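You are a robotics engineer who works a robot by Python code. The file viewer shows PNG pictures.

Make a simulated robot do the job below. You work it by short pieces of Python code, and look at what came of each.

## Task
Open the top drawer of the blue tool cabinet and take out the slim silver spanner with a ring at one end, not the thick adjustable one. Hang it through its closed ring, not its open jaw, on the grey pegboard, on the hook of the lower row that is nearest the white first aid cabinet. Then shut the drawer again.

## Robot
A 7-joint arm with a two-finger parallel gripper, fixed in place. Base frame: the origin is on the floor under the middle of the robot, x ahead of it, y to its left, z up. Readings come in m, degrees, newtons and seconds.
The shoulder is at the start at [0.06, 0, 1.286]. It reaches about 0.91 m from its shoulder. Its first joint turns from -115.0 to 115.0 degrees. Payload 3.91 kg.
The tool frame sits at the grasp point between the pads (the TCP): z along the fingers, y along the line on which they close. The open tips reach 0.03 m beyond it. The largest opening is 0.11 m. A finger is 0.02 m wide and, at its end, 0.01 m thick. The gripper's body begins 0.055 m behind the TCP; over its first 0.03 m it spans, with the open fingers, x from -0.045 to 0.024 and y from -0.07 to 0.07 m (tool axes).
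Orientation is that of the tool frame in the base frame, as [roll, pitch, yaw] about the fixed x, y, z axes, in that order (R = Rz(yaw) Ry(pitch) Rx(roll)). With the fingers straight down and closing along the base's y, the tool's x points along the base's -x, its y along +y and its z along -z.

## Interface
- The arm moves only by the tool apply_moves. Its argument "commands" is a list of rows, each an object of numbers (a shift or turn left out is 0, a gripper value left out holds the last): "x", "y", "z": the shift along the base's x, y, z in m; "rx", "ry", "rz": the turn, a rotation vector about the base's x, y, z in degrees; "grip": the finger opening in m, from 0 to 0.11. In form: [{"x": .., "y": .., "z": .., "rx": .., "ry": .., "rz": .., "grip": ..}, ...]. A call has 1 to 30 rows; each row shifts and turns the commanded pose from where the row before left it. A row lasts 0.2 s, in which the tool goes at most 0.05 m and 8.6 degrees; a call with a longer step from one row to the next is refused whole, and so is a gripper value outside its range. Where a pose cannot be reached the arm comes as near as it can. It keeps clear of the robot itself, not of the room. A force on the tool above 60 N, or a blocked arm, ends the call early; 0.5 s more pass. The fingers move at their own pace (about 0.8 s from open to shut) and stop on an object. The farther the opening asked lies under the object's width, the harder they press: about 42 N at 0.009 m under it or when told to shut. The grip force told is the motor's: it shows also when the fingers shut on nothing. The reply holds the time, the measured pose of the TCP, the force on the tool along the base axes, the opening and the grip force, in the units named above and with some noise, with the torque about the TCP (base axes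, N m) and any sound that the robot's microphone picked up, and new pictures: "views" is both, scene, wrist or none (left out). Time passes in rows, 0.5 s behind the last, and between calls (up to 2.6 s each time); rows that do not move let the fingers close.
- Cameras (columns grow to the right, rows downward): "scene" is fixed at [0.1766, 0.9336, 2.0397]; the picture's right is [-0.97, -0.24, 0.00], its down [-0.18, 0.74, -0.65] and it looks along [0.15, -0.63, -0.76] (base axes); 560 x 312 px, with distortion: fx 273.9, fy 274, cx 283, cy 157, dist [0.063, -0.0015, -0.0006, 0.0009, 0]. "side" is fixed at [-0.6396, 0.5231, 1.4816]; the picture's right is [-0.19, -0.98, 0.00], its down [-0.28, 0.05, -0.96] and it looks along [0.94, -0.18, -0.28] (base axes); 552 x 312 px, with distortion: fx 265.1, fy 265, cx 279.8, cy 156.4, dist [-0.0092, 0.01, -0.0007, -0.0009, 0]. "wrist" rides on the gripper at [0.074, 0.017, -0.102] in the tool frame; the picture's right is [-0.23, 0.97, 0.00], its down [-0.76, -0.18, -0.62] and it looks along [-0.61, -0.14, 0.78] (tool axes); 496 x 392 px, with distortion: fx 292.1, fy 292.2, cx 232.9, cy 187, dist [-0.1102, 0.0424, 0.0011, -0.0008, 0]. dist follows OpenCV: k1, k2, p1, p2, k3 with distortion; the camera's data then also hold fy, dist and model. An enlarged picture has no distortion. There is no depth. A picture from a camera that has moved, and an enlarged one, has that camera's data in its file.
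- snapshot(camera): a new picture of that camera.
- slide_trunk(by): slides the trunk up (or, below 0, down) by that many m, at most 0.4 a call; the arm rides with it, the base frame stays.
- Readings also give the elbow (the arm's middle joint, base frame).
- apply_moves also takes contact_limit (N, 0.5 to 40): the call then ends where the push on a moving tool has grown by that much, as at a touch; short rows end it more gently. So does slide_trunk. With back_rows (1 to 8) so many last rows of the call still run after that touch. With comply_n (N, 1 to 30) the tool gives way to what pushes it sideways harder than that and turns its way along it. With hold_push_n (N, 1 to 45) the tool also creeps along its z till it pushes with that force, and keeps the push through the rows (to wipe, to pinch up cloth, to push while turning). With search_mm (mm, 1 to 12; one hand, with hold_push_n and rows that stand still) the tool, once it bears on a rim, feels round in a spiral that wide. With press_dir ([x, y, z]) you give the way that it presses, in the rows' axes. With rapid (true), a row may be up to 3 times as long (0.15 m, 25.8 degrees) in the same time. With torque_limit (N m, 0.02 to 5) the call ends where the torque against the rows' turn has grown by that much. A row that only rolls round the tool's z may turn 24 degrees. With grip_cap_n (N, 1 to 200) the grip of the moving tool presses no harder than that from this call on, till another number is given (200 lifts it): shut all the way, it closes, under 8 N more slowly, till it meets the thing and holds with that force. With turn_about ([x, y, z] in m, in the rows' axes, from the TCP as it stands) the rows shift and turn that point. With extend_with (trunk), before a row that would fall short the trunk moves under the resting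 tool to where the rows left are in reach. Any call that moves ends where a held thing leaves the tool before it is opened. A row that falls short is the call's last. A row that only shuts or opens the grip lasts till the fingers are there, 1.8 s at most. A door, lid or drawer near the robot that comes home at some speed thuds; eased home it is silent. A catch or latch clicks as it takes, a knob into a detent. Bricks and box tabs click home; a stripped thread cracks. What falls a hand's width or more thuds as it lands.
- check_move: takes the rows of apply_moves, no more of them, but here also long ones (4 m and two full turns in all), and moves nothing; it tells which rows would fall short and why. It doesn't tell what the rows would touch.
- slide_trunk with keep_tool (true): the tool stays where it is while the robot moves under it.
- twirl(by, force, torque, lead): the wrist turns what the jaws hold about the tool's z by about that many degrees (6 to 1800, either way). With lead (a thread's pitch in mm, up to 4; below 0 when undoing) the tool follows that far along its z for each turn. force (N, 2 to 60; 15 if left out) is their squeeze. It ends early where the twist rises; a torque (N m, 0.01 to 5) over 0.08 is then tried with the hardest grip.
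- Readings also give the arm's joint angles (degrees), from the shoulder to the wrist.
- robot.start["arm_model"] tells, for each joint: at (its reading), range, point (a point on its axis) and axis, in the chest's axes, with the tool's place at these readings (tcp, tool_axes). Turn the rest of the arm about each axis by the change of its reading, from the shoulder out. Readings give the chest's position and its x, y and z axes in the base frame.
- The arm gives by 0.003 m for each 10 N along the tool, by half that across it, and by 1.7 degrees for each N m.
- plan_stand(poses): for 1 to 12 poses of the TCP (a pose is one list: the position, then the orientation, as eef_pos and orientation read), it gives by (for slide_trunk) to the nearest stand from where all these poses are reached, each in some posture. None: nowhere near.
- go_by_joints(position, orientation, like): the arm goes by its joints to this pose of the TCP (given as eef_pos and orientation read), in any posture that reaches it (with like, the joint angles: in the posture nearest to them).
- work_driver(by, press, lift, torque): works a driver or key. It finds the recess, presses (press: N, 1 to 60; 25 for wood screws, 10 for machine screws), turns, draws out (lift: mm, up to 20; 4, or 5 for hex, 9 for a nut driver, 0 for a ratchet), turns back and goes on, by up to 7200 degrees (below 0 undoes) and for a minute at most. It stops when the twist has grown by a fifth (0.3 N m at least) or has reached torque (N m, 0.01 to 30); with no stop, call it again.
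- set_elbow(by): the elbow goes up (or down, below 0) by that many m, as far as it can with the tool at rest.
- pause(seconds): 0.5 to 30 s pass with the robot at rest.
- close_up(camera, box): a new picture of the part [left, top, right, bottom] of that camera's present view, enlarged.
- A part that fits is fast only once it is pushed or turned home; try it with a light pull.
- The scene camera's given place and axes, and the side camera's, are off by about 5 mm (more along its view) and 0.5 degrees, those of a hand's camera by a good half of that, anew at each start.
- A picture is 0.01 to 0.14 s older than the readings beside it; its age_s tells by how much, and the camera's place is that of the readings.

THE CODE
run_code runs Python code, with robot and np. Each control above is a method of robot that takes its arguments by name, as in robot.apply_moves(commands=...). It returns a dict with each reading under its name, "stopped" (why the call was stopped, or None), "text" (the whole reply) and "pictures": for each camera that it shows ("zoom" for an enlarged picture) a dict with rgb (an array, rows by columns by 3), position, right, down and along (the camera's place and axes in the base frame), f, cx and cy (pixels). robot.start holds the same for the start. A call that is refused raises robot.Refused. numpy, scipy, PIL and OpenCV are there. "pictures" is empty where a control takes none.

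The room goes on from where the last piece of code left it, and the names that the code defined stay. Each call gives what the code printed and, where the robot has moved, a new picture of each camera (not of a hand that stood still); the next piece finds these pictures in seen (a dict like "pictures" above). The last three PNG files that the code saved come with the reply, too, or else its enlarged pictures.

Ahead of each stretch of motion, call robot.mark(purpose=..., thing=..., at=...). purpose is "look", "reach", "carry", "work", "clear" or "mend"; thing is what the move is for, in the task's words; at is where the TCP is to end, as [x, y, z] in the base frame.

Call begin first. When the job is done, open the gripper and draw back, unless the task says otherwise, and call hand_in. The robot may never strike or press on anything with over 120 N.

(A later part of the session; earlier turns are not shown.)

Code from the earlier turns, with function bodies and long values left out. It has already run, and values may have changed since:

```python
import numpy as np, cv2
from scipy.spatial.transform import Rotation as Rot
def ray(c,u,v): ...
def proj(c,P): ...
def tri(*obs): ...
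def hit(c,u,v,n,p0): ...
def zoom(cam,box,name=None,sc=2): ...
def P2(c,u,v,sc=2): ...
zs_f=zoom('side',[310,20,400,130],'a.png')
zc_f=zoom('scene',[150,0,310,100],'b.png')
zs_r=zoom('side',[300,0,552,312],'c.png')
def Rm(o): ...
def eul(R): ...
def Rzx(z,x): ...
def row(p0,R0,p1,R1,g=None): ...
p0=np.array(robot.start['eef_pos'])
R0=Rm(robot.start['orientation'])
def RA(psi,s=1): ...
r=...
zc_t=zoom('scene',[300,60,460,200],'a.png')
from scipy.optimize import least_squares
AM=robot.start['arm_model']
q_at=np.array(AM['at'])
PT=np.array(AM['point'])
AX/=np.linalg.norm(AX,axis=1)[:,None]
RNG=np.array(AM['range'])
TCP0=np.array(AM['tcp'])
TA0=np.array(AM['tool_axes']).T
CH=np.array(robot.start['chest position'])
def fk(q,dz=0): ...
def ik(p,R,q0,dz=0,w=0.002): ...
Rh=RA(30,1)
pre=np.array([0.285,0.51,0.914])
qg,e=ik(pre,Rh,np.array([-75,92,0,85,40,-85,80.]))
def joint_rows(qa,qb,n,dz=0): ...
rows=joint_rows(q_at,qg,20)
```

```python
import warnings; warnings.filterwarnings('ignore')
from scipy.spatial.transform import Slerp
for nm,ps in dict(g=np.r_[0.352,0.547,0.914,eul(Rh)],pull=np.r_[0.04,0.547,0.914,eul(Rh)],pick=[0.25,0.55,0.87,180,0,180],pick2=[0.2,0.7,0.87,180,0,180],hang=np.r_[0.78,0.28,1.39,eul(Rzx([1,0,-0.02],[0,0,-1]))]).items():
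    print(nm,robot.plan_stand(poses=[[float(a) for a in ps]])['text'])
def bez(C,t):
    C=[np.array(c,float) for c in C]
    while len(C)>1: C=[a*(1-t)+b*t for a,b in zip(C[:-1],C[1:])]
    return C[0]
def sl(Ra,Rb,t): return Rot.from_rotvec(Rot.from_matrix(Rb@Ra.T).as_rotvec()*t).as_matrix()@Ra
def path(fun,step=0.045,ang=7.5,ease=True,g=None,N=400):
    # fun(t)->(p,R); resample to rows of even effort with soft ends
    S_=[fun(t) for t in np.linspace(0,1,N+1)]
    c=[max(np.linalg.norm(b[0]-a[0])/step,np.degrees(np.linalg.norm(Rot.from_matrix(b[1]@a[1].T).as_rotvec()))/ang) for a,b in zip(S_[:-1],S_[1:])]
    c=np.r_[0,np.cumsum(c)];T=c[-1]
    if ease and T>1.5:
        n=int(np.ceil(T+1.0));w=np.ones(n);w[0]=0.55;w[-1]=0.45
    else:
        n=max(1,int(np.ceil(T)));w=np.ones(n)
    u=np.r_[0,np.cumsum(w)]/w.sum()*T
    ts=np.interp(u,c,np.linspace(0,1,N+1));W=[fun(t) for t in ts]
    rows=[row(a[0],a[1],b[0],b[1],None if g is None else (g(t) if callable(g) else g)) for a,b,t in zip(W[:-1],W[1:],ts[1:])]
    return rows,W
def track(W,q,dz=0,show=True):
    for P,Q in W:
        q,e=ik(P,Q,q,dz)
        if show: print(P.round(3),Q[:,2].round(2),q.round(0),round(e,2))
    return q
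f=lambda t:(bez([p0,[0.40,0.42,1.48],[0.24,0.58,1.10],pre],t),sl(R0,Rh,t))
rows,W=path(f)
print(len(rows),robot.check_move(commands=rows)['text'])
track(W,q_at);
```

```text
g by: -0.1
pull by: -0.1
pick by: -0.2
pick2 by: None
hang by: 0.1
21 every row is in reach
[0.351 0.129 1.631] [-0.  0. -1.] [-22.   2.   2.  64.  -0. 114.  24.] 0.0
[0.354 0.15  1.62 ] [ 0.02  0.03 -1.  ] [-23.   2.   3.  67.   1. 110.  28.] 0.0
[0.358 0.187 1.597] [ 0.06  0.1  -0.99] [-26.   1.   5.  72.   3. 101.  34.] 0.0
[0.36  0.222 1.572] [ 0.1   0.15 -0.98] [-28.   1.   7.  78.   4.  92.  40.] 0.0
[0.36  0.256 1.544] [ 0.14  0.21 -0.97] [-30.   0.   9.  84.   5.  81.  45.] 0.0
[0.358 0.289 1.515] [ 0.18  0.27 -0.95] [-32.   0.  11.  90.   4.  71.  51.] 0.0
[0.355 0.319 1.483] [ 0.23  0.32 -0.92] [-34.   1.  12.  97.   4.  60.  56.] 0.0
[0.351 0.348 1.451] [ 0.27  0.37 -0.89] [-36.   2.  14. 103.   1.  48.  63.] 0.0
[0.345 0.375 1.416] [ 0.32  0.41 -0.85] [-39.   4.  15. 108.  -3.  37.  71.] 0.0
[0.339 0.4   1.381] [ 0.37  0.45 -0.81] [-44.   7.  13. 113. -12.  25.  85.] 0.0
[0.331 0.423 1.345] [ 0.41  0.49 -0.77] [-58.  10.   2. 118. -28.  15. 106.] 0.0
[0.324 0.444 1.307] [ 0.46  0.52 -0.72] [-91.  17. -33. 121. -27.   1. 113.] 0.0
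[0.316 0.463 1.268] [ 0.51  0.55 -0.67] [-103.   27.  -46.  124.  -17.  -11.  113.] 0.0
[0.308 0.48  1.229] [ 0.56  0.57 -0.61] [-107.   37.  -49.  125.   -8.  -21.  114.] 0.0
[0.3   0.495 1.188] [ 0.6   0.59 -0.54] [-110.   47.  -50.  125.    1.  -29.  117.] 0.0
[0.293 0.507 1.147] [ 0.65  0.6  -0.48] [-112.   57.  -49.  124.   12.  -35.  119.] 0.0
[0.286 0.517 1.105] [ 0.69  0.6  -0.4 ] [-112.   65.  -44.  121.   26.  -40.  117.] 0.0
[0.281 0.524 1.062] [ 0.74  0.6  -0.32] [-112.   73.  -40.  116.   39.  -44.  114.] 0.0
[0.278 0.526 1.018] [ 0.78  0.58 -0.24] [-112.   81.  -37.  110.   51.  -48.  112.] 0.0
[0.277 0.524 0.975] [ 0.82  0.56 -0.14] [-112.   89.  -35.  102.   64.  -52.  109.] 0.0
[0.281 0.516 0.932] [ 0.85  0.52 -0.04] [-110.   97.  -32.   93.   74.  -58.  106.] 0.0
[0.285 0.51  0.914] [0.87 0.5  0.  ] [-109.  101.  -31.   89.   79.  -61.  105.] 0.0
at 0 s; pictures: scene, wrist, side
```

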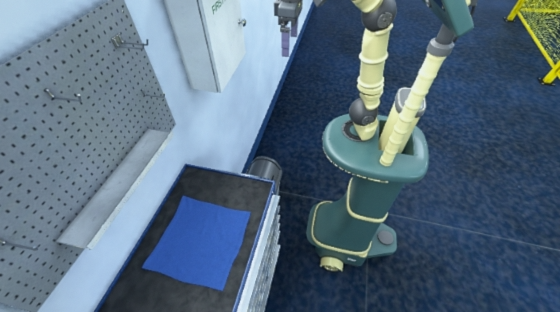

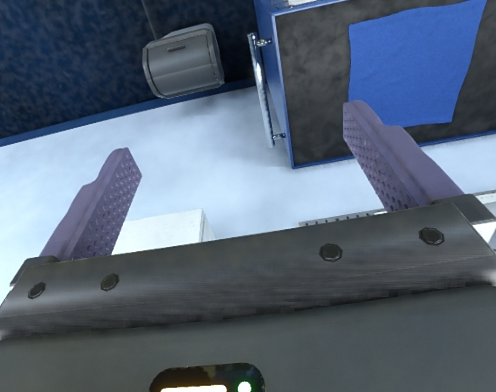

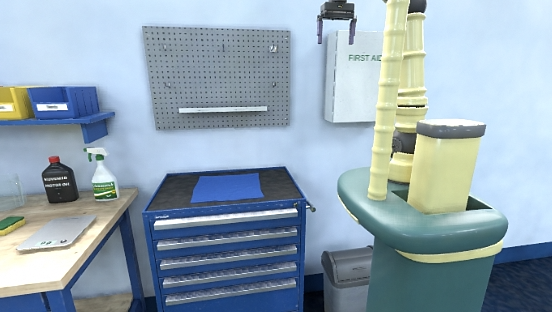

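```python
f=lambda t:(bez([p0,[0.46,0.42,1.48],[0.27,0.62,1.10],pre],t),sl(R0,Rh,t**1.3))
rowsA,W=path(f)
print(len(rowsA),robot.check_move(commands=rowsA+[dict(x=0.067,y=0.037)]+[dict(x=-0.05)]*6)['text'])
track(W,q_at);
def chk(Wp):
    return robot.check_move(commands=[row(a[0],a[1],b[0],b[1]) for a,b in zip(Wp[:-1],Wp[1:])])['text']
Rd=Rzx([0,0,-1],[-1,0,0]);Rf=Rzx([1,0,-0.02],[0,0,-1])
A=np.array
Wp=W[::2]+[W[-1],(A([0.352,0.547,0.914]),Rh),(A([0.07,0.547,0.914]),Rh),(A([0.02,0.52,0.93]),Rh),(A([0.1,0.55,1.08]),sl(Rh,Rd,.5)),(A([0.25,0.55,1.0]),Rd),(A([0.25,0.55,0.87]),Rd),(A([0.25,0.55,1.05]),Rd),(A([0.68,0.28,1.43]),sl(Rd,Rf,.5)),(A([0.78,0.28,1.39]),Rf)]
print(len(Wp),chk(Wp))
```

```text
22 every row is in reach
[0.351 0.129 1.631] [-0.  0. -1.] [-22.   2.   2.  64.  -0. 114.  24.] 0.0
[0.358 0.149 1.62 ] [ 0.01  0.01 -1.  ] [-24.   3.   3.  65.   0. 112.  27.] 0.0
[0.369 0.185 1.598] [ 0.02  0.04 -1.  ] [-26.   4.   5.  68.   1. 106.  32.] 0.0
[0.376 0.22  1.574] [ 0.05  0.08 -1.  ] [-28.   6.   6.  71.   2.  99.  37.] 0.0
[0.382 0.254 1.548] [ 0.07  0.12 -0.99] [-31.   7.   7.  75.   2.  91.  42.] 0.0
[0.384 0.287 1.519] [ 0.11  0.16 -0.98] [-33.   7.   9.  80.   2.  82.  47.] 0.0
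[0.385 0.319 1.489] [ 0.14  0.21 -0.97] [-35.   8.  10.  85.   2.  73.  51.] 0.0
[0.383 0.349 1.458] [ 0.18  0.26 -0.95] [-37.  10.  10.  90.   1.  63.  56.] 0.0
[0.38  0.377 1.425] [ 0.22  0.3  -0.93] [-40.  11.  11.  95.  -0.  53.  61.] 0.0
[0.375 0.404 1.39 ] [ 0.26  0.35 -0.9 ] [-43.  13.  10.  99.  -3.  42.  68.] 0.0
[0.368 0.428 1.355] [ 0.3   0.39 -0.87] [-48.  15.   8. 104.  -7.  31.  76.] 0.0
[0.361 0.451 1.319] [ 0.35  0.44 -0.83] [-56.  18.   2. 108. -12.  20.  85.] 0.0
[0.352 0.472 1.281] [ 0.4   0.47 -0.79] [-70.  23. -12. 112. -14.   8.  94.] 0.0
[0.343 0.491 1.243] [ 0.45  0.51 -0.73] [-82.  29. -24. 115.  -8.  -3.  96.] 0.0
[0.333 0.507 1.204] [ 0.5   0.54 -0.67] [-90.  37. -31. 117.  -0. -14.  98.] 0.0
[0.323 0.521 1.164] [ 0.56  0.57 -0.61] [-95.  45. -34. 118.   8. -24.  99.] 0.0
[0.313 0.531 1.123] [ 0.61  0.59 -0.53] [-98.  54. -34. 117.  17. -33. 102.] 0.0
[0.304 0.538 1.081] [ 0.67  0.6  -0.44] [-101.   63.  -34.  115.   28.  -41.  104.] 0.0
[0.295 0.541 1.038] [ 0.72  0.6  -0.35] [-104.   72.  -33.  111.   39.  -47.  106.] 0.0
[0.289 0.538 0.998] [ 0.77  0.59 -0.25] [-105.   81.  -31.  105.   51.  -52.  106.] 0.0
[0.285 0.53  0.961] [ 0.82  0.56 -0.14] [-106.   88.  -29.   99.   62.  -58.  105.] 0.0
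[0.284 0.517 0.928] [ 0.85  0.52 -0.04] [-106.   95.  -27.   92.   71.  -64.  104.] 0.0
[0.285 0.51  0.914] [0.87 0.5  0.  ] [-105.   98.  -26.   89.   75.  -67.  104.] 0.0
22 every row is in reach
at 0 s; pictures: scene, wrist, side
```

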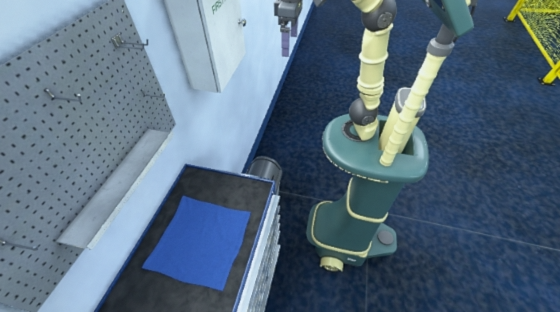

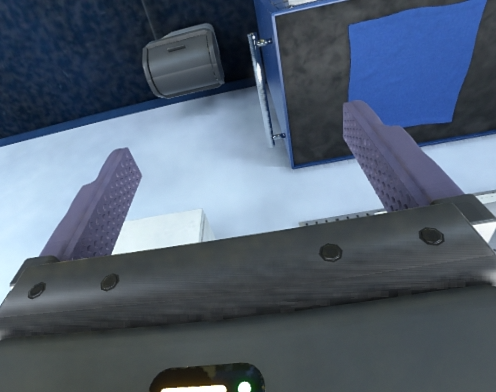

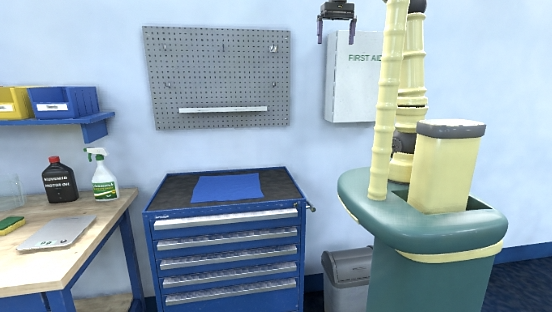

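```python
print('tips start',tri(P2(zs_f,349,136),P2(zc_f,906,344)),tri(P2(zs_f,527,140),P2(zc_f,960,222)))
def show(r):
    print({k:r[k] for k in ('stopped','time_s','eef_pos','orientation','wrist_force','moment','grip_width','grasp_force','joint angles','elbow','chest position') if k in r})
    for l in r['text'].split('\n'):
        if any(w in l.lower() for w in ('sound','heard','click','thud','short','touch')): print('  >',l)
def pose(r): return np.array(r['eef_pos']),Rm(r['orientation'])
rowsA,W=path(f,g=lambda t:0.11-0.05*min(1,t*1.5))
robot.mark(purpose='reach',thing='top drawer handle of the blue tool cabinet',at=[0.352,0.547,0.914])
r=robot.apply_moves(commands=rowsA);show(r);print(r['text'])
```

```text
tips start (array([0.3525, 0.1878, 1.6011]), [0.0007, 0.0007]) (array([0.353 , 0.0664, 1.6016]), [0.001, 0.001])
{'stopped': None, 'time_s': 5.7, 'eef_pos': [0.2844, 0.5094, 0.9141], 'orientation': [90.4, 0.2, 120.1], 'wrist_force': [0.2, 0.1, -0.3], 'moment': [-0.01, -0.01, -0.03], 'grip_width': 0.0598, 'grasp_force': 0.0, 'joint angles': [-96.7, 94.1, -15.5, 90.3, 66.0, -77.3, 100.2], 'elbow': [0.0241, 0.3853, 1.2168], 'chest position': [0.0003, 0.0007, 1.2811]}
time_s: 5.7
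eef_pos: [0.2844, 0.5094, 0.9141]
orientation: [90.4, 0.2, 120.1]
wrist_force: [0.2, 0.1, -0.3]
moment: [-0.01, -0.01, -0.03]
grip_width: 0.0598
grasp_force: 0.0
joint angles: [-96.7, 94.1, -15.5, 90.3, 66.0, -77.3, 100.2]
elbow: [0.0241, 0.3853, 1.2168]
joints allow a turn about the tool's z of: [100.0, -110.0]
trunk travel left (down, up): [-0.871, 0.119]
chest position: [0.0003, 0.0007, 1.2811]
chest axes: [[1.0, -0.0007, -0.0001], [0.0007, 1.0, -0.0002], [0.0001, 0.0002, 1.0]]
at 6 s; pictures: scene, wrist, side
```

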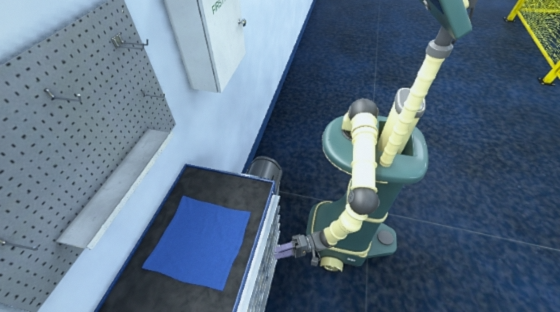

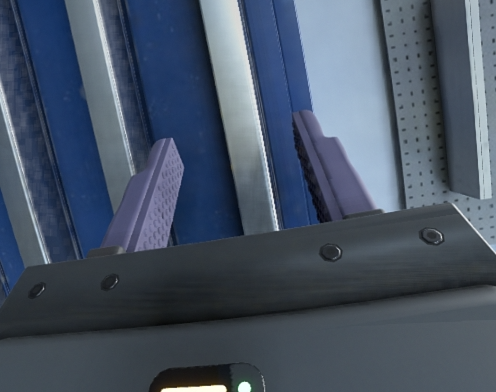

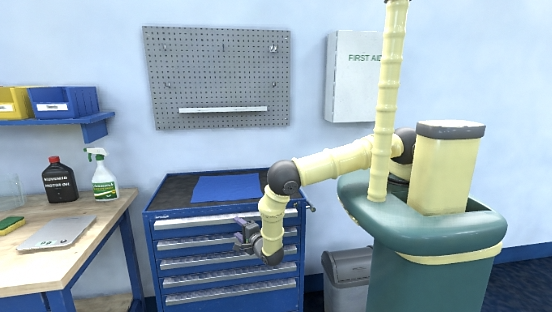

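```python
w1=seen['wrist']
zw1=zoom('wrist',[140,0,340,240],'a.png')
for nm,(u,v) in dict(lo1=(200,2),lo2=(245,232),hi1=(240,2),hi2=(277,228)).items():
    print(nm,hit(w1,u,v,[1,0,0],[0.358,0,0]))
zc2=zoom('scene',[250,225,340,276],'b.png')
zs2=zoom('side',[210,205,300,256],'c.png')
P,R=pose(r)
for s in (1,-1):
    t=P+R@[0,s*0.035,0.03]
    print(t,proj(zc2,t)*2,proj(zs2,t)*2,proj(zw1,t)*2)
```

```text
lo1 [0.358  0.621  0.9067]
lo2 [0.358  0.4625 0.9061]
hi1 [0.358  0.6144 0.9324]
hi2 [0.358  0.4617 0.9288]
[0.3105 0.5247 0.9489] [[311.3893 316.4102]] [[301.1902 166.7002]] [[674.4205 434.0169]]
[0.3102 0.5242 0.8789] [[317.2292 394.5099]] [[312.973  357.1471]] [[265.9753 518.8375]]
at 6 s; pictures: a.png, b.png, c.png
```

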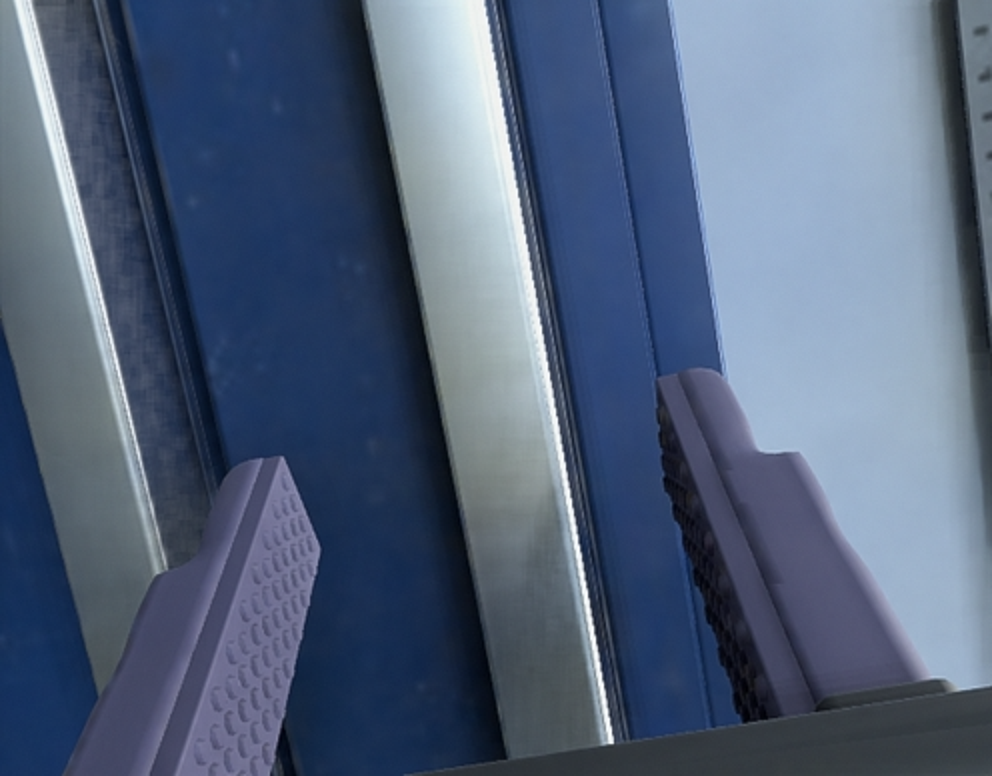

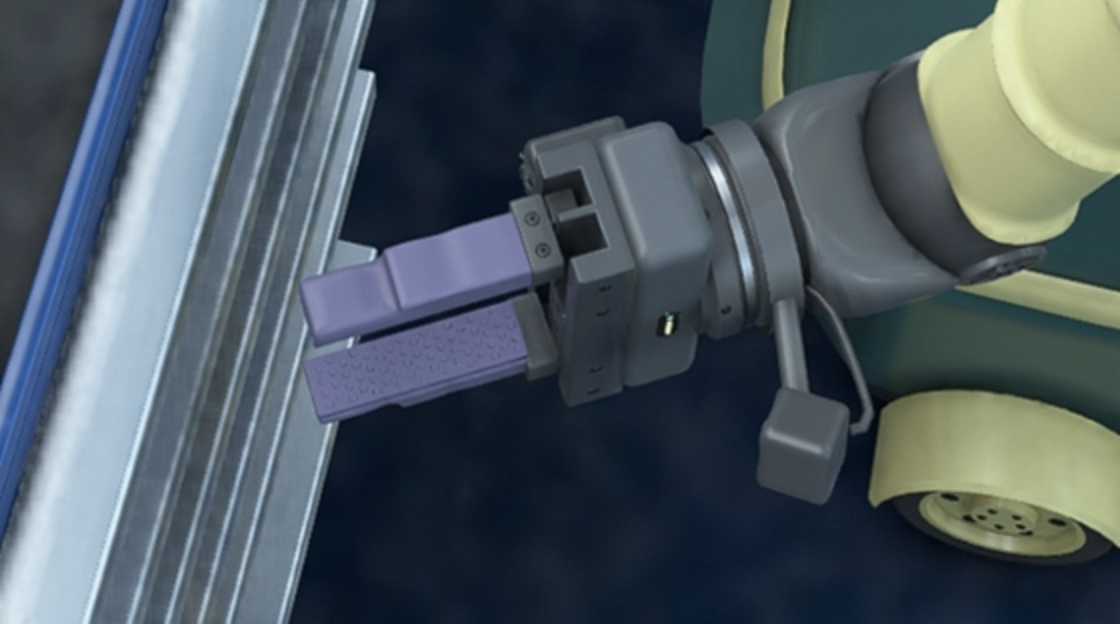

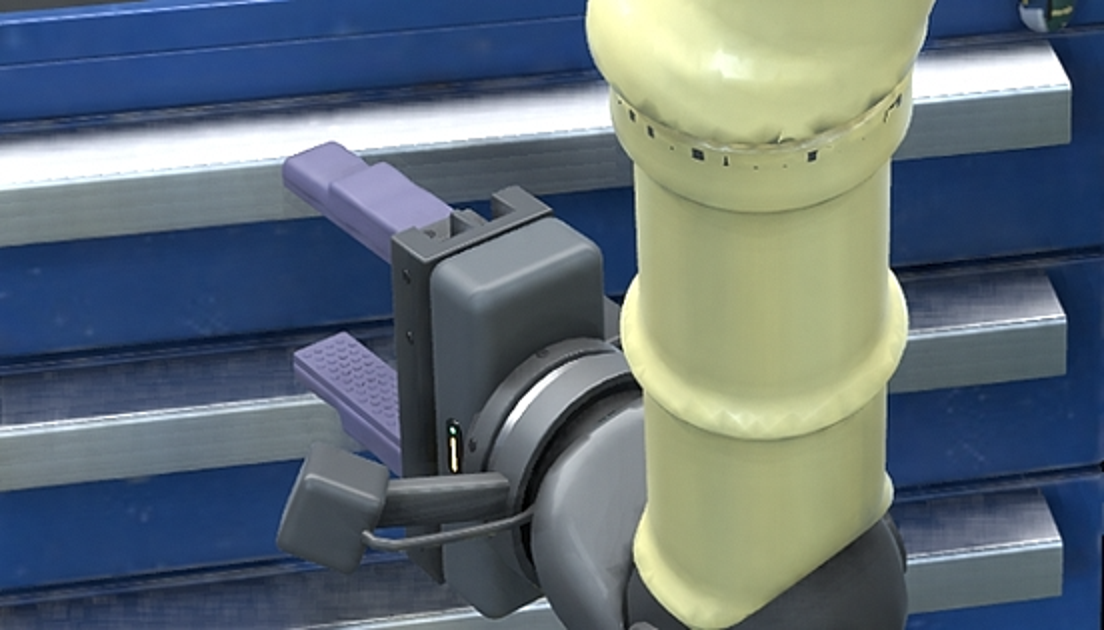

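```python
def line(Pa,Ra,Pb,Rb): return lambda t:(np.array(Pa)*(1-t)+np.array(Pb)*t,sl(Ra,Rb,t))
P,R=pose(r)
G=np.array([0.352,0.548,0.917])
rows,W=path(line(P,R,G,Rh),step=0.03,g=0.05)
robot.mark(purpose='reach',thing='top drawer handle of the blue tool cabinet',at=G.tolist())
r=robot.apply_moves(commands=rows+[dict(grip=0.0)]);show(r)
zw1=zoom('wrist',[140,60,340,260],'a.png')
zc2=zoom('scene',[240,225,330,276],'b.png')
```

```text
{'stopped': None, 'time_s': 7.3, 'eef_pos': [0.3511, 0.5479, 0.9154], 'orientation': [89.9, -0.2, 120.0], 'wrist_force': [0.3, 1.8, 0.6], 'moment': [-0.1, 0.03, 0.02], 'grip_width': 0.0237, 'grasp_force': 42.6, 'joint angles': [-89.4, 95.8, -18.9, 79.7, 61.3, -71.7, 95.5], 'elbow': [0.0757, 0.3836, 1.2085], 'chest position': [0.0003, 0.0008, 1.2811]}
at 7 s; pictures: scene, wrist, side, a.png, b.png
```

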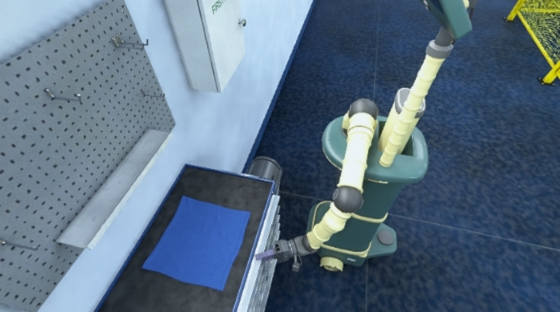

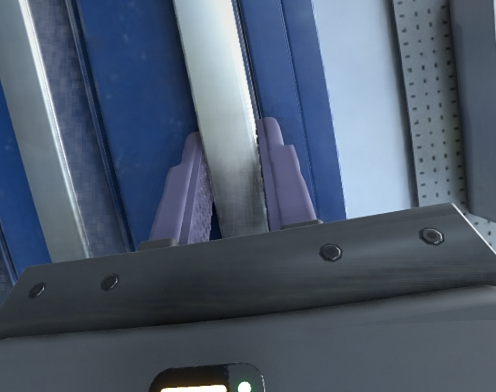

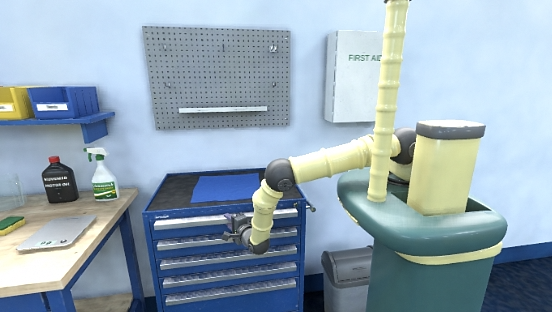

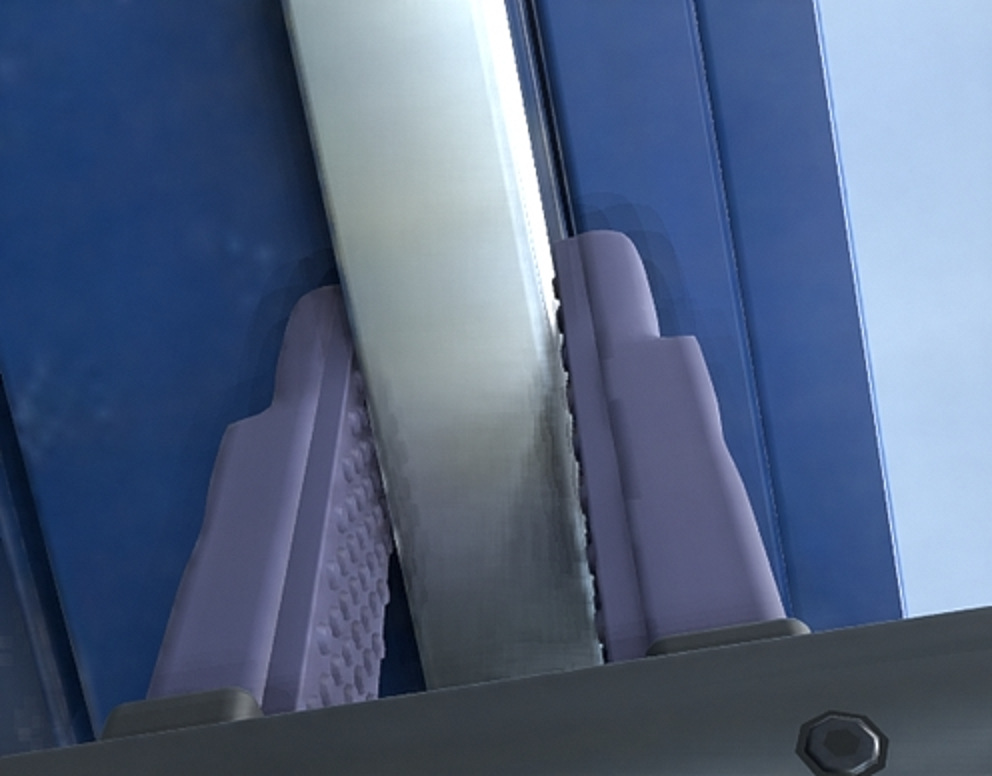

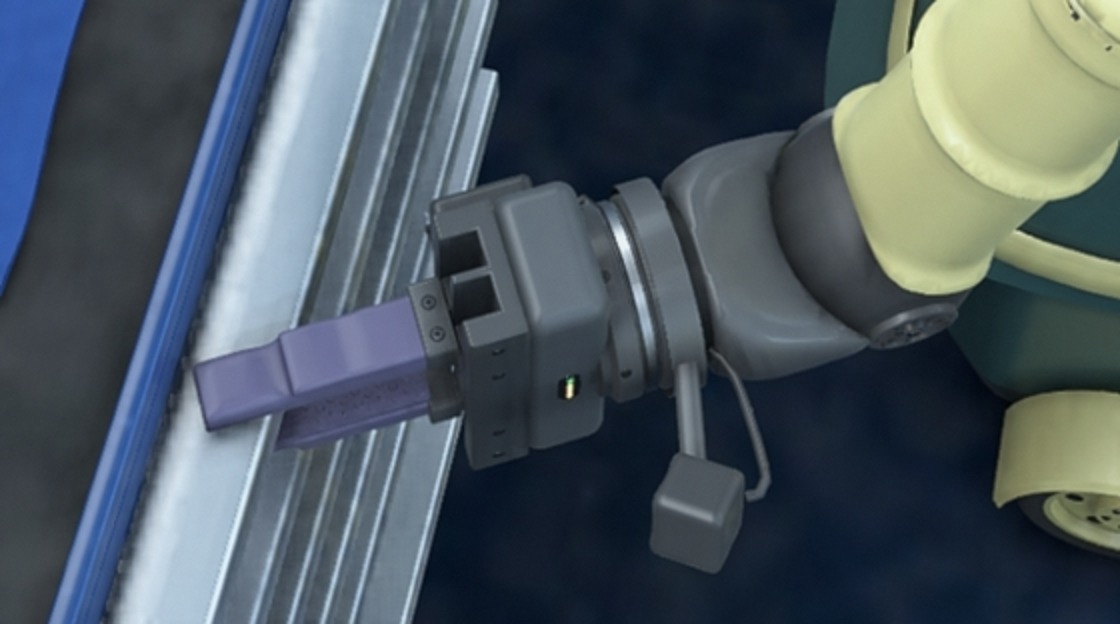

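```python
steps=[0.004,0.008,0.014,0.02]+[0.025]*7+[0.016,0.009,0.004]
print(sum(steps))
robot.mark(purpose='work',thing='top drawer of the blue tool cabinet',at=[0.351-sum(steps),0.548,0.916])
r=robot.apply_moves(commands=[dict(x=-s) for s in steps],comply_n=10);show(r)
zc3=zoom('scene',[220,190,400,312],'a.png')
```

```text
0.25
{'stopped': "stopped in row 14: the arm was blocked (upper arm on the robot's body); the commanded pose is now the measured one", 'time_s': 10.4, 'eef_pos': [0.1223, 0.5484, 0.9166], 'orientation': [89.9, 0.1, 119.5], 'wrist_force': [-1.8, 1.8, -0.6], 'moment': [0.03, -0.08, 0.16], 'grip_width': 0.0238, 'grasp_force': 41.9, 'joint angles': [-106.3, 93.5, -2.2, 79.4, 77.1, -86.4, 83.6], 'elbow': [-0.0477, 0.3717, 1.2202], 'chest position': [-0.0006, 0.002, 1.281]}
at 10 s; hardest press of base, trunk or arm so far: 55 N; pictures: scene, wrist, side, a.png
```

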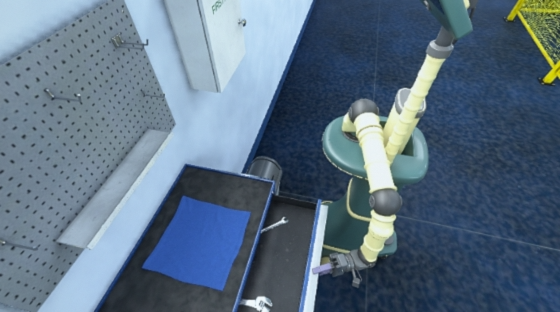

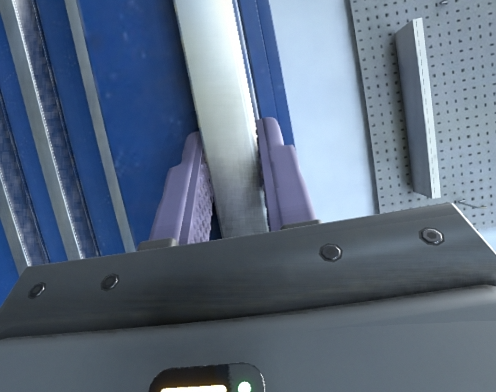

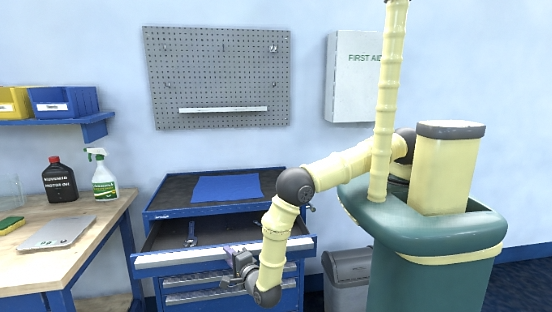

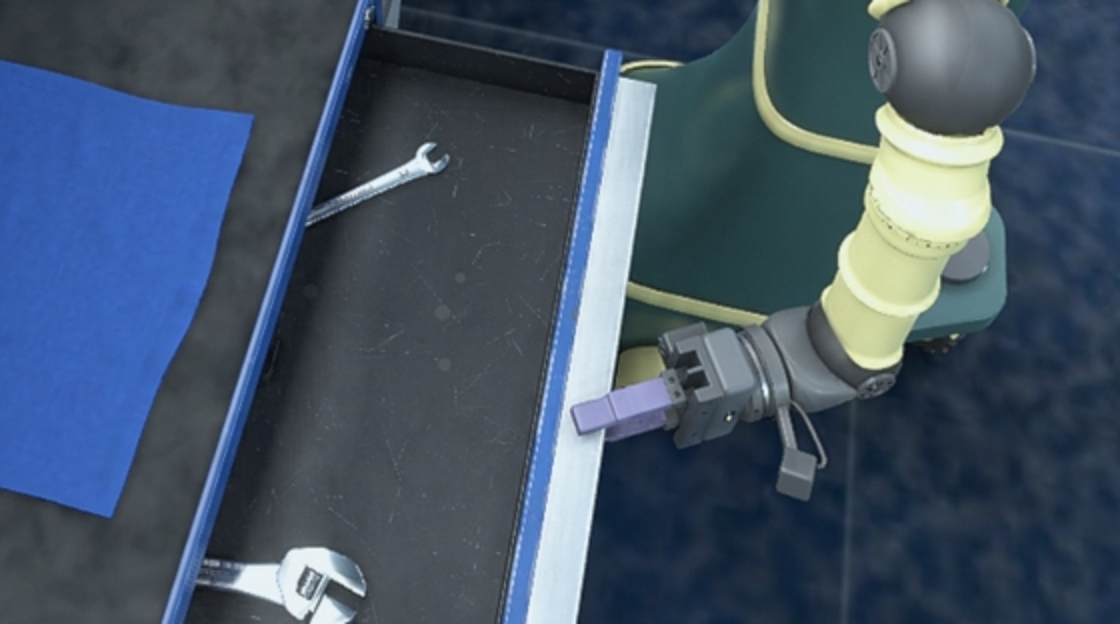

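```python
zs3=zoom('side',[150,210,300,270],'a.png')
zc4=zoom('scene',[245,200,315,240],'b.png')
zc5=zoom('scene',[320,70,450,200],'c.png')
for z in (0.84,0.85,0.86):
    print(z,hit(*P2(zc3,437,157),[0,0,1],[0,0,z]),hit(*P2(zc3,308,219),[0,0,1],[0,0,z]), hit(*P2(zc3,590,104),[0,0,1],[0,0,z]), hit(*P2(zc3,360,57),[0,0,1],[0,0,z]))
print('side wall top',hit(*P2(zc3,597,73),[0,1,0],[0,0.24,0]))
print('mast foot',tri(P2(zc_t,592,462),P2(zs_r,738,398)))
```

```text
0.84 [0.3111 0.3274 0.84  ] [0.409  0.4139 0.84  ] [0.1833 0.2395 0.84  ] [0.4082 0.2416 0.84  ]
0.85 [0.31   0.3324 0.85  ] [0.4071 0.4182 0.85  ] [0.1833 0.2453 0.85  ] [0.4063 0.2474 0.85  ]
0.86 [0.3089 0.3375 0.86  ] [0.4052 0.4226 0.86  ] [0.1832 0.2511 0.86  ] [0.4043 0.2532 0.86  ]
side wall top [0.182  0.24   0.8981]
mast foot (array([-0.0591,  0.1558,  1.1759]), [0.004, 0.004])
at 10 s; hardest press of base, trunk or arm so far: 55 N; pictures: a.png, b.png, c.png
```

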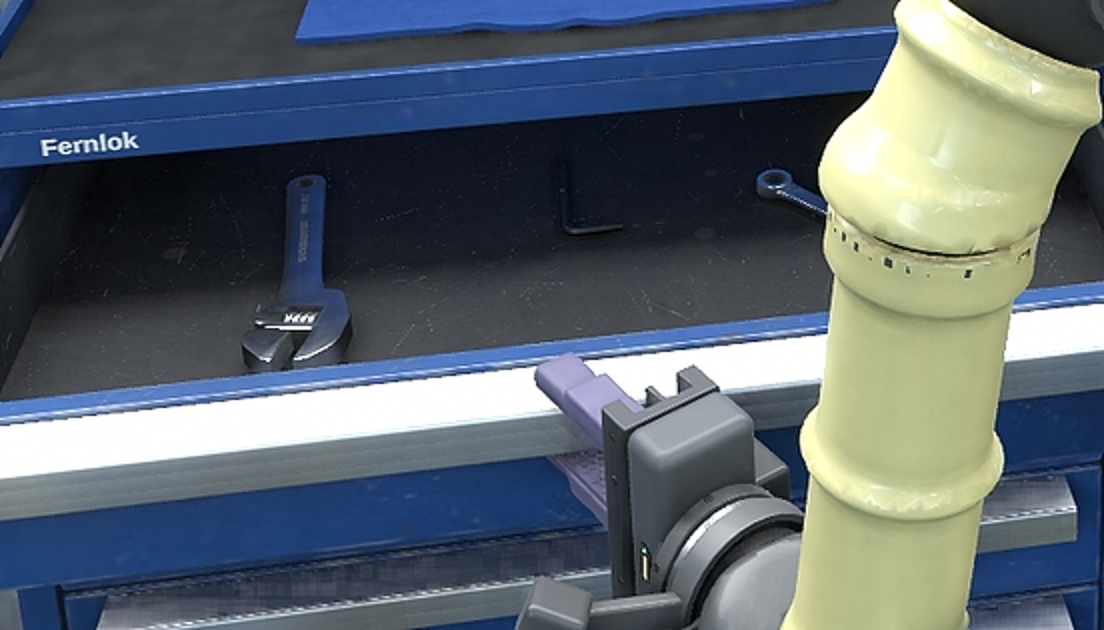

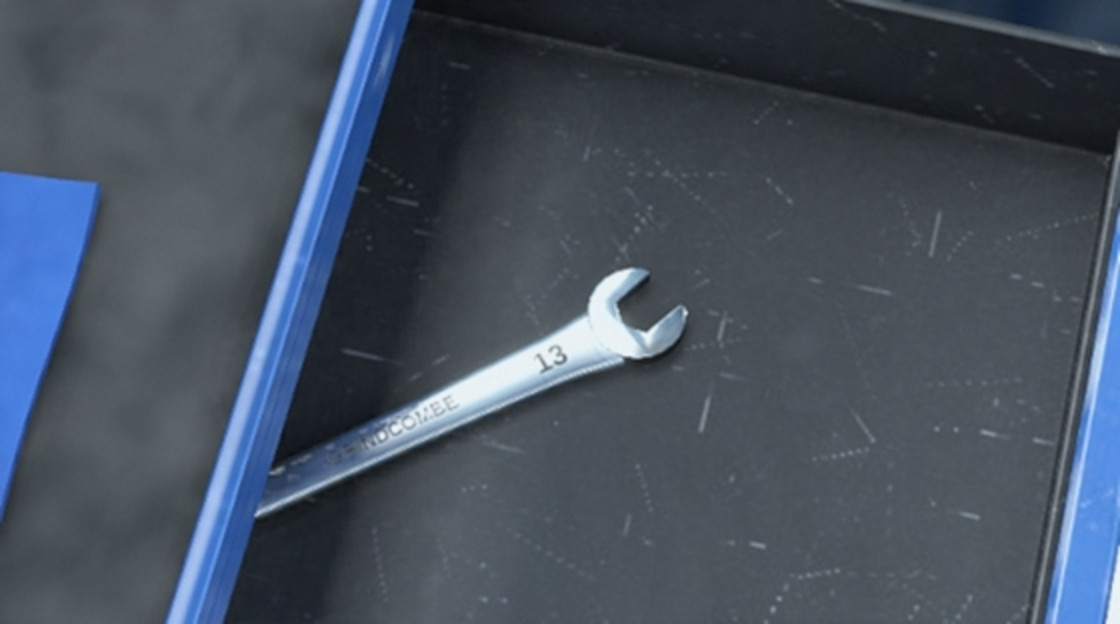

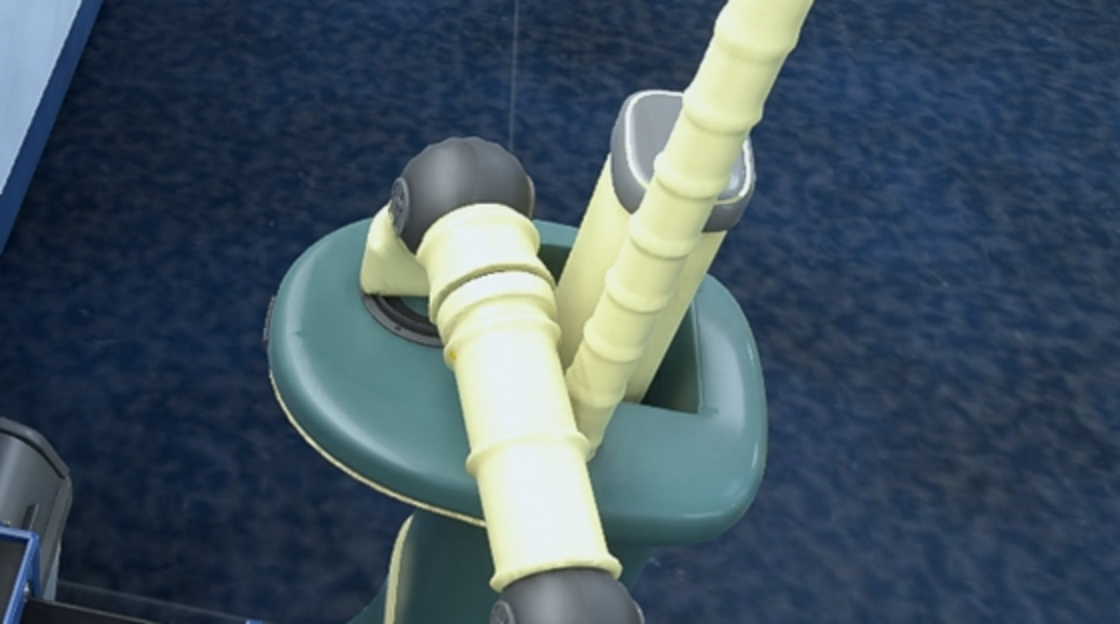

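```python
for z in (0.845,0.855): print('ring',hit(*P2(zs3,773,182),[0,0,1],[0,0,z]))
for n in (3,4,5,6):
    print(n*0.02,robot.check_move(commands=[dict(x=-0.02)]*n)['text'])
qn=np.array(r['joint angles']);dz=r['chest position'][2]-CH[2]
def ik1(p,R,q0,q1,dz=0):
    def f(q):
        P,Q,_=fk(q,dz)
        return np.r_[(P-p)*100,Rot.from_matrix(Q@R.T).as_rotvec()*20,0.2*(q[0]-q1),0.0005*(q-q0)]
    s=least_squares(f,np.clip(q0,RNG[:,0]+.01,RNG[:,1]-.01),bounds=(RNG[:,0],RNG[:,1]))
    return s.x,np.linalg.norm(s.fun[:6])
for X in (0.122,0.08,0.05,0.02):
    for q1 in (-104,-100,-95):
        q,e=ik1(np.array([X,0.548,0.916]),Rh,qn,q1,dz);print(X,q.round(0),round(e,2),fk(q,dz)[2][3])
```

```text
ring [0.4455 0.4334 0.845 ]
ring [0.4285 0.4348 0.855 ]
0.06 every row is in reach
0.08 every row is in reach
0.1 every row is in reach
0.12 every row is in reach
0.122 [-104.   93.    1.   80.   74.  -89.   83.] 0.0 [-0.0345  0.3729  1.2206]
0.122 [-100.   94.    6.   80.   69.  -93.   82.] 0.0 [-0.0116  0.3777  1.2193]
0.122 [-95.  94.  13.  80.  62. -99.  79.] 0.0 [0.0173 0.3811 1.2144]
0.08 [-104.   94.    8.   77.   72.  -95.   79.] 0.0 [-0.0387  0.3709  1.2151]
0.08 [-100.   95.   13.   77.   67.  -99.   77.] 0.0 [-0.016   0.3754  1.2108]
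0.08 [ -95.   97.   21.   77.   59. -105.   74.] 0.0 [0.0127 0.3782 1.202 ]
0.05 [-104.   95.   13.   74.   70.  -99.   76.] 0.0 [-0.0417  0.3687  1.208 ]
0.05 [-100.   97.   19.   74.   64. -104.   74.] 0.0 [-0.0192  0.3728  1.2014]
0.05 [ -95.   99.   27.   74.   56. -109.   71.] 0.0 [0.0093 0.375  1.1895]
0.02 [-104.   97.   19.   71.   68. -103.   72.] 0.0 [-0.0447  0.3657  1.1978]
0.02 [-100.   99.   25.   71.   61. -108.   70.] 0.0 [-0.0224  0.3692  1.1888]
0.02 [ -95.  101.   34.   71.   51. -114.   66.] 0.0 [0.0058 0.3701 1.1732]
at 10 s; hardest press of base, trunk or arm so far: 55 N; pictures: scene, wrist, side
```

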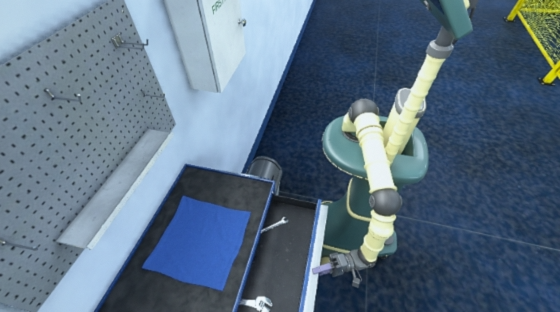

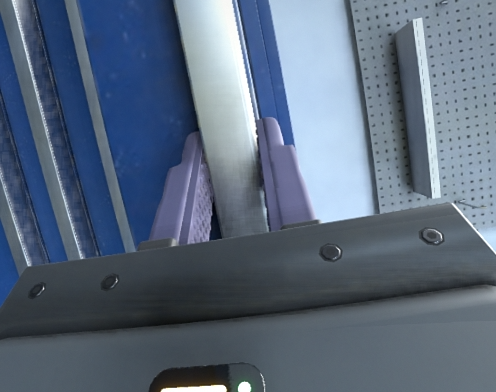

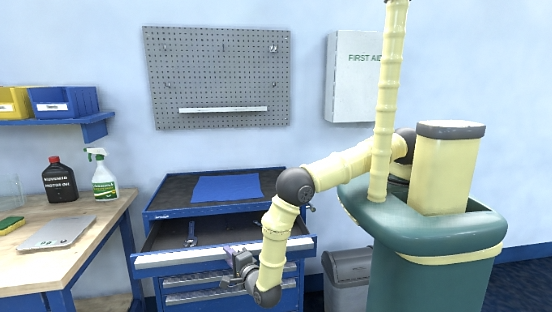

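```python
robot.mark(purpose='work',thing='top drawer of the blue tool cabinet',at=[0.03,0.548,0.916])
r=robot.apply_moves(commands=[dict(x=-0.001),dict(x=-0.002)]);show(r)
```

```text
{'stopped': None, 'time_s': 11.1, 'eef_pos': [0.1198, 0.5482, 0.9154], 'orientation': [89.8, 0.1, 119.6], 'wrist_force': [1.7, 0.5, -0.3], 'moment': [0.0, 0.01, -0.04], 'grip_width': 0.0237, 'grasp_force': 42.0, 'joint angles': [-104.2, 94.0, 1.0, 78.6, 74.5, -89.2, 82.6], 'elbow': [-0.0347, 0.3734, 1.2182], 'chest position': [0.0003, 0.0008, 1.2844]}
at 11 s; hardest press of base, trunk or arm so far: 55 N; pictures: scene, wrist, side
```

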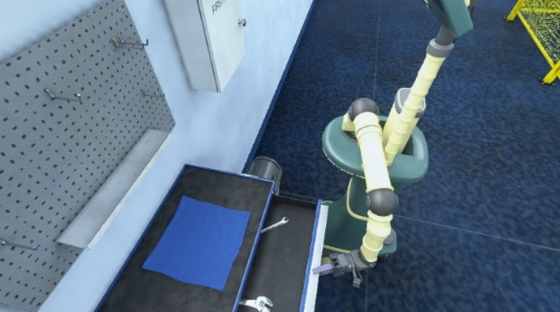

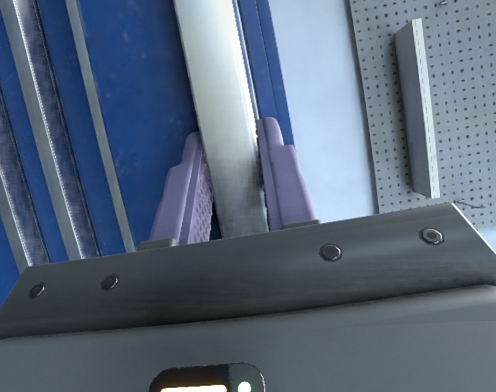

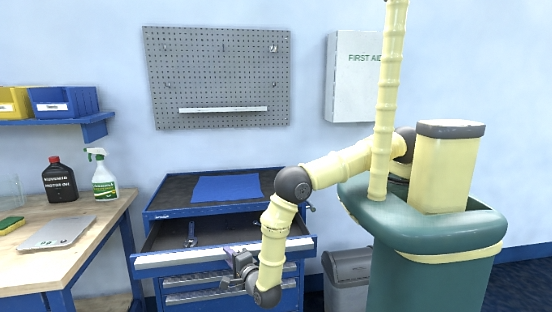

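```python
print(robot.check_move(commands=[dict(x=-0.02)]*5+[dict(x=-0.035,y=0.0)])['text'])
r=robot.apply_moves(commands=[dict(x=-0.02)]*5,contact_limit=14);show(r)
zc3=zoom('scene',[255,205,335,250],'a.png')
```

```text
every row is in reach
{'stopped': None, 'time_s': 15.5, 'eef_pos': [0.0202, 0.5483, 0.9162], 'orientation': [89.9, 0.0, 119.4], 'wrist_force': [4.1, 2.8, -0.8], 'moment': [0.09, -0.12, -0.21], 'grip_width': 0.0238, 'grasp_force': 42.0, 'joint angles': [-103.3, 98.2, 20.5, 69.5, 66.3, -105.0, 71.5], 'elbow': [-0.0398, 0.3639, 1.1948], 'chest position': [0.0004, 0.001, 1.284]}
at 16 s; hardest press of base, trunk or arm so far: 55 N; pictures: scene, wrist, side, a.png
```

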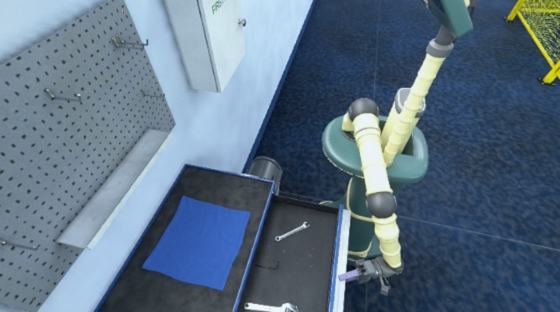

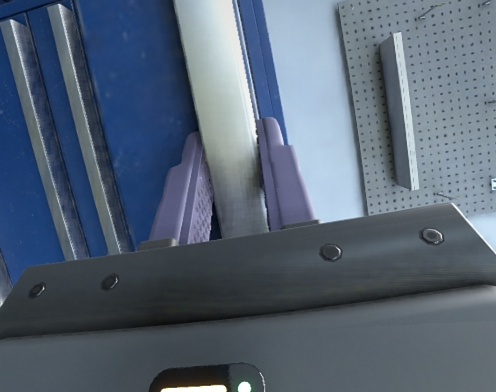

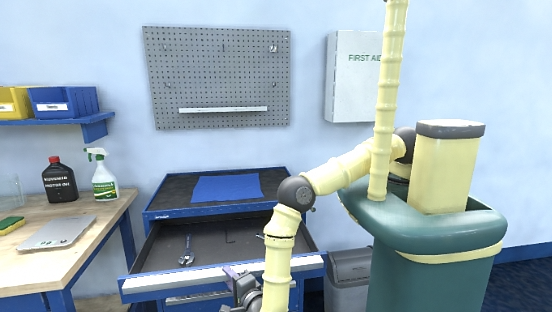

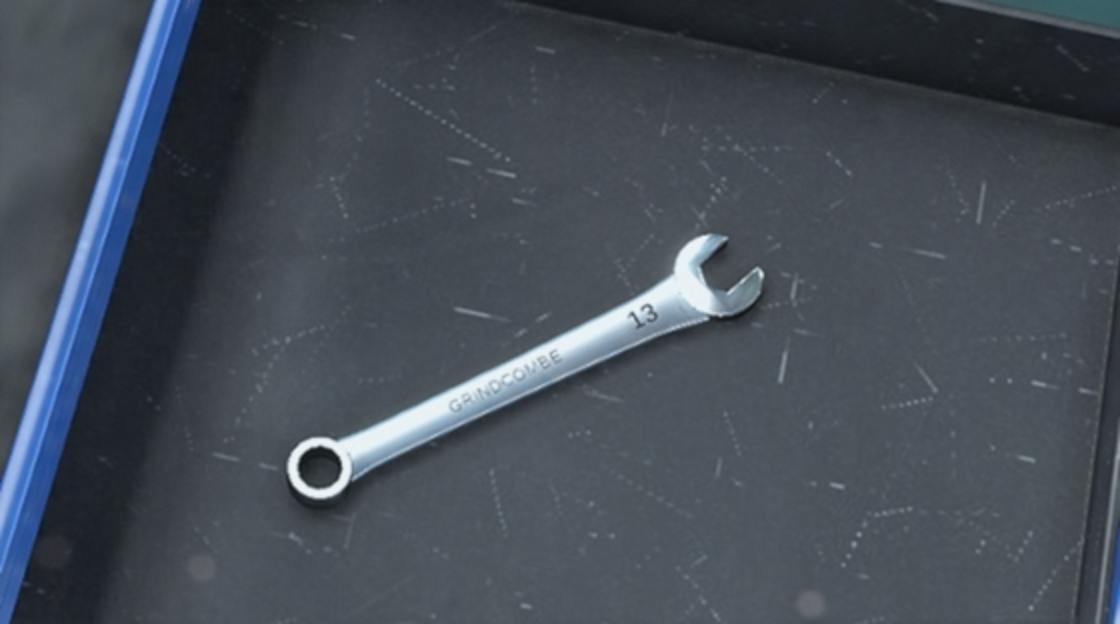

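```python
zs3v=dict(zs3);zs3v['position']=zs3['position']+[-0.1021,0,0]
ring,e=tri(P2(zc3,320,468),P2(zs3v,773,179));print(ring,e)
zt=ring[2]
jaw=hit(*P2(zc3,727,275),[0,0,1],[0,0,zt-0.002]);print('jaw',jaw)
a=hit(*P2(zc3,370,449),[0,0,1],[0,0,zt-0.002]);b=hit(*P2(zc3,660,308),[0,0,1],[0,0,zt-0.002])
u=(a-b)/np.linalg.norm(a-b);print(a,b,u,np.degrees(np.arctan2(u[1],u[0])),np.linalg.norm(jaw-ring))
for nm,(pa,pb) in dict(od=((287,468),(353,468)),id=((299,467),(341,467)),w=((480,380),(496,411))).items():
    print(nm,np.linalg.norm(hit(*P2(zc3,*pa),[0,0,1],ring)-hit(*P2(zc3,*pb),[0,0,1],ring)))
zs4=zoom('side',[170,215,270,272],'a.png')
zc4=zoom('scene',[235,250,345,312],'b.png')
zc5=zoom('scene',[268,218,312,246],'c.png')
```

```text
[0.3227 0.4352 0.8591] [0.0003, 0.0003]
jaw [0.2075 0.3369 0.8571]
[0.3088 0.4246 0.8571] [0.227  0.3539 0.8571] [0.7565 0.654  0.    ] 40.84097234789302 0.15148820762167542
od 0.021289696914184485
id 0.013550379891126502
w 0.011875271594119616
at 16 s; hardest press of base, trunk or arm so far: 55 N; pictures: a.png, b.png, c.png
```

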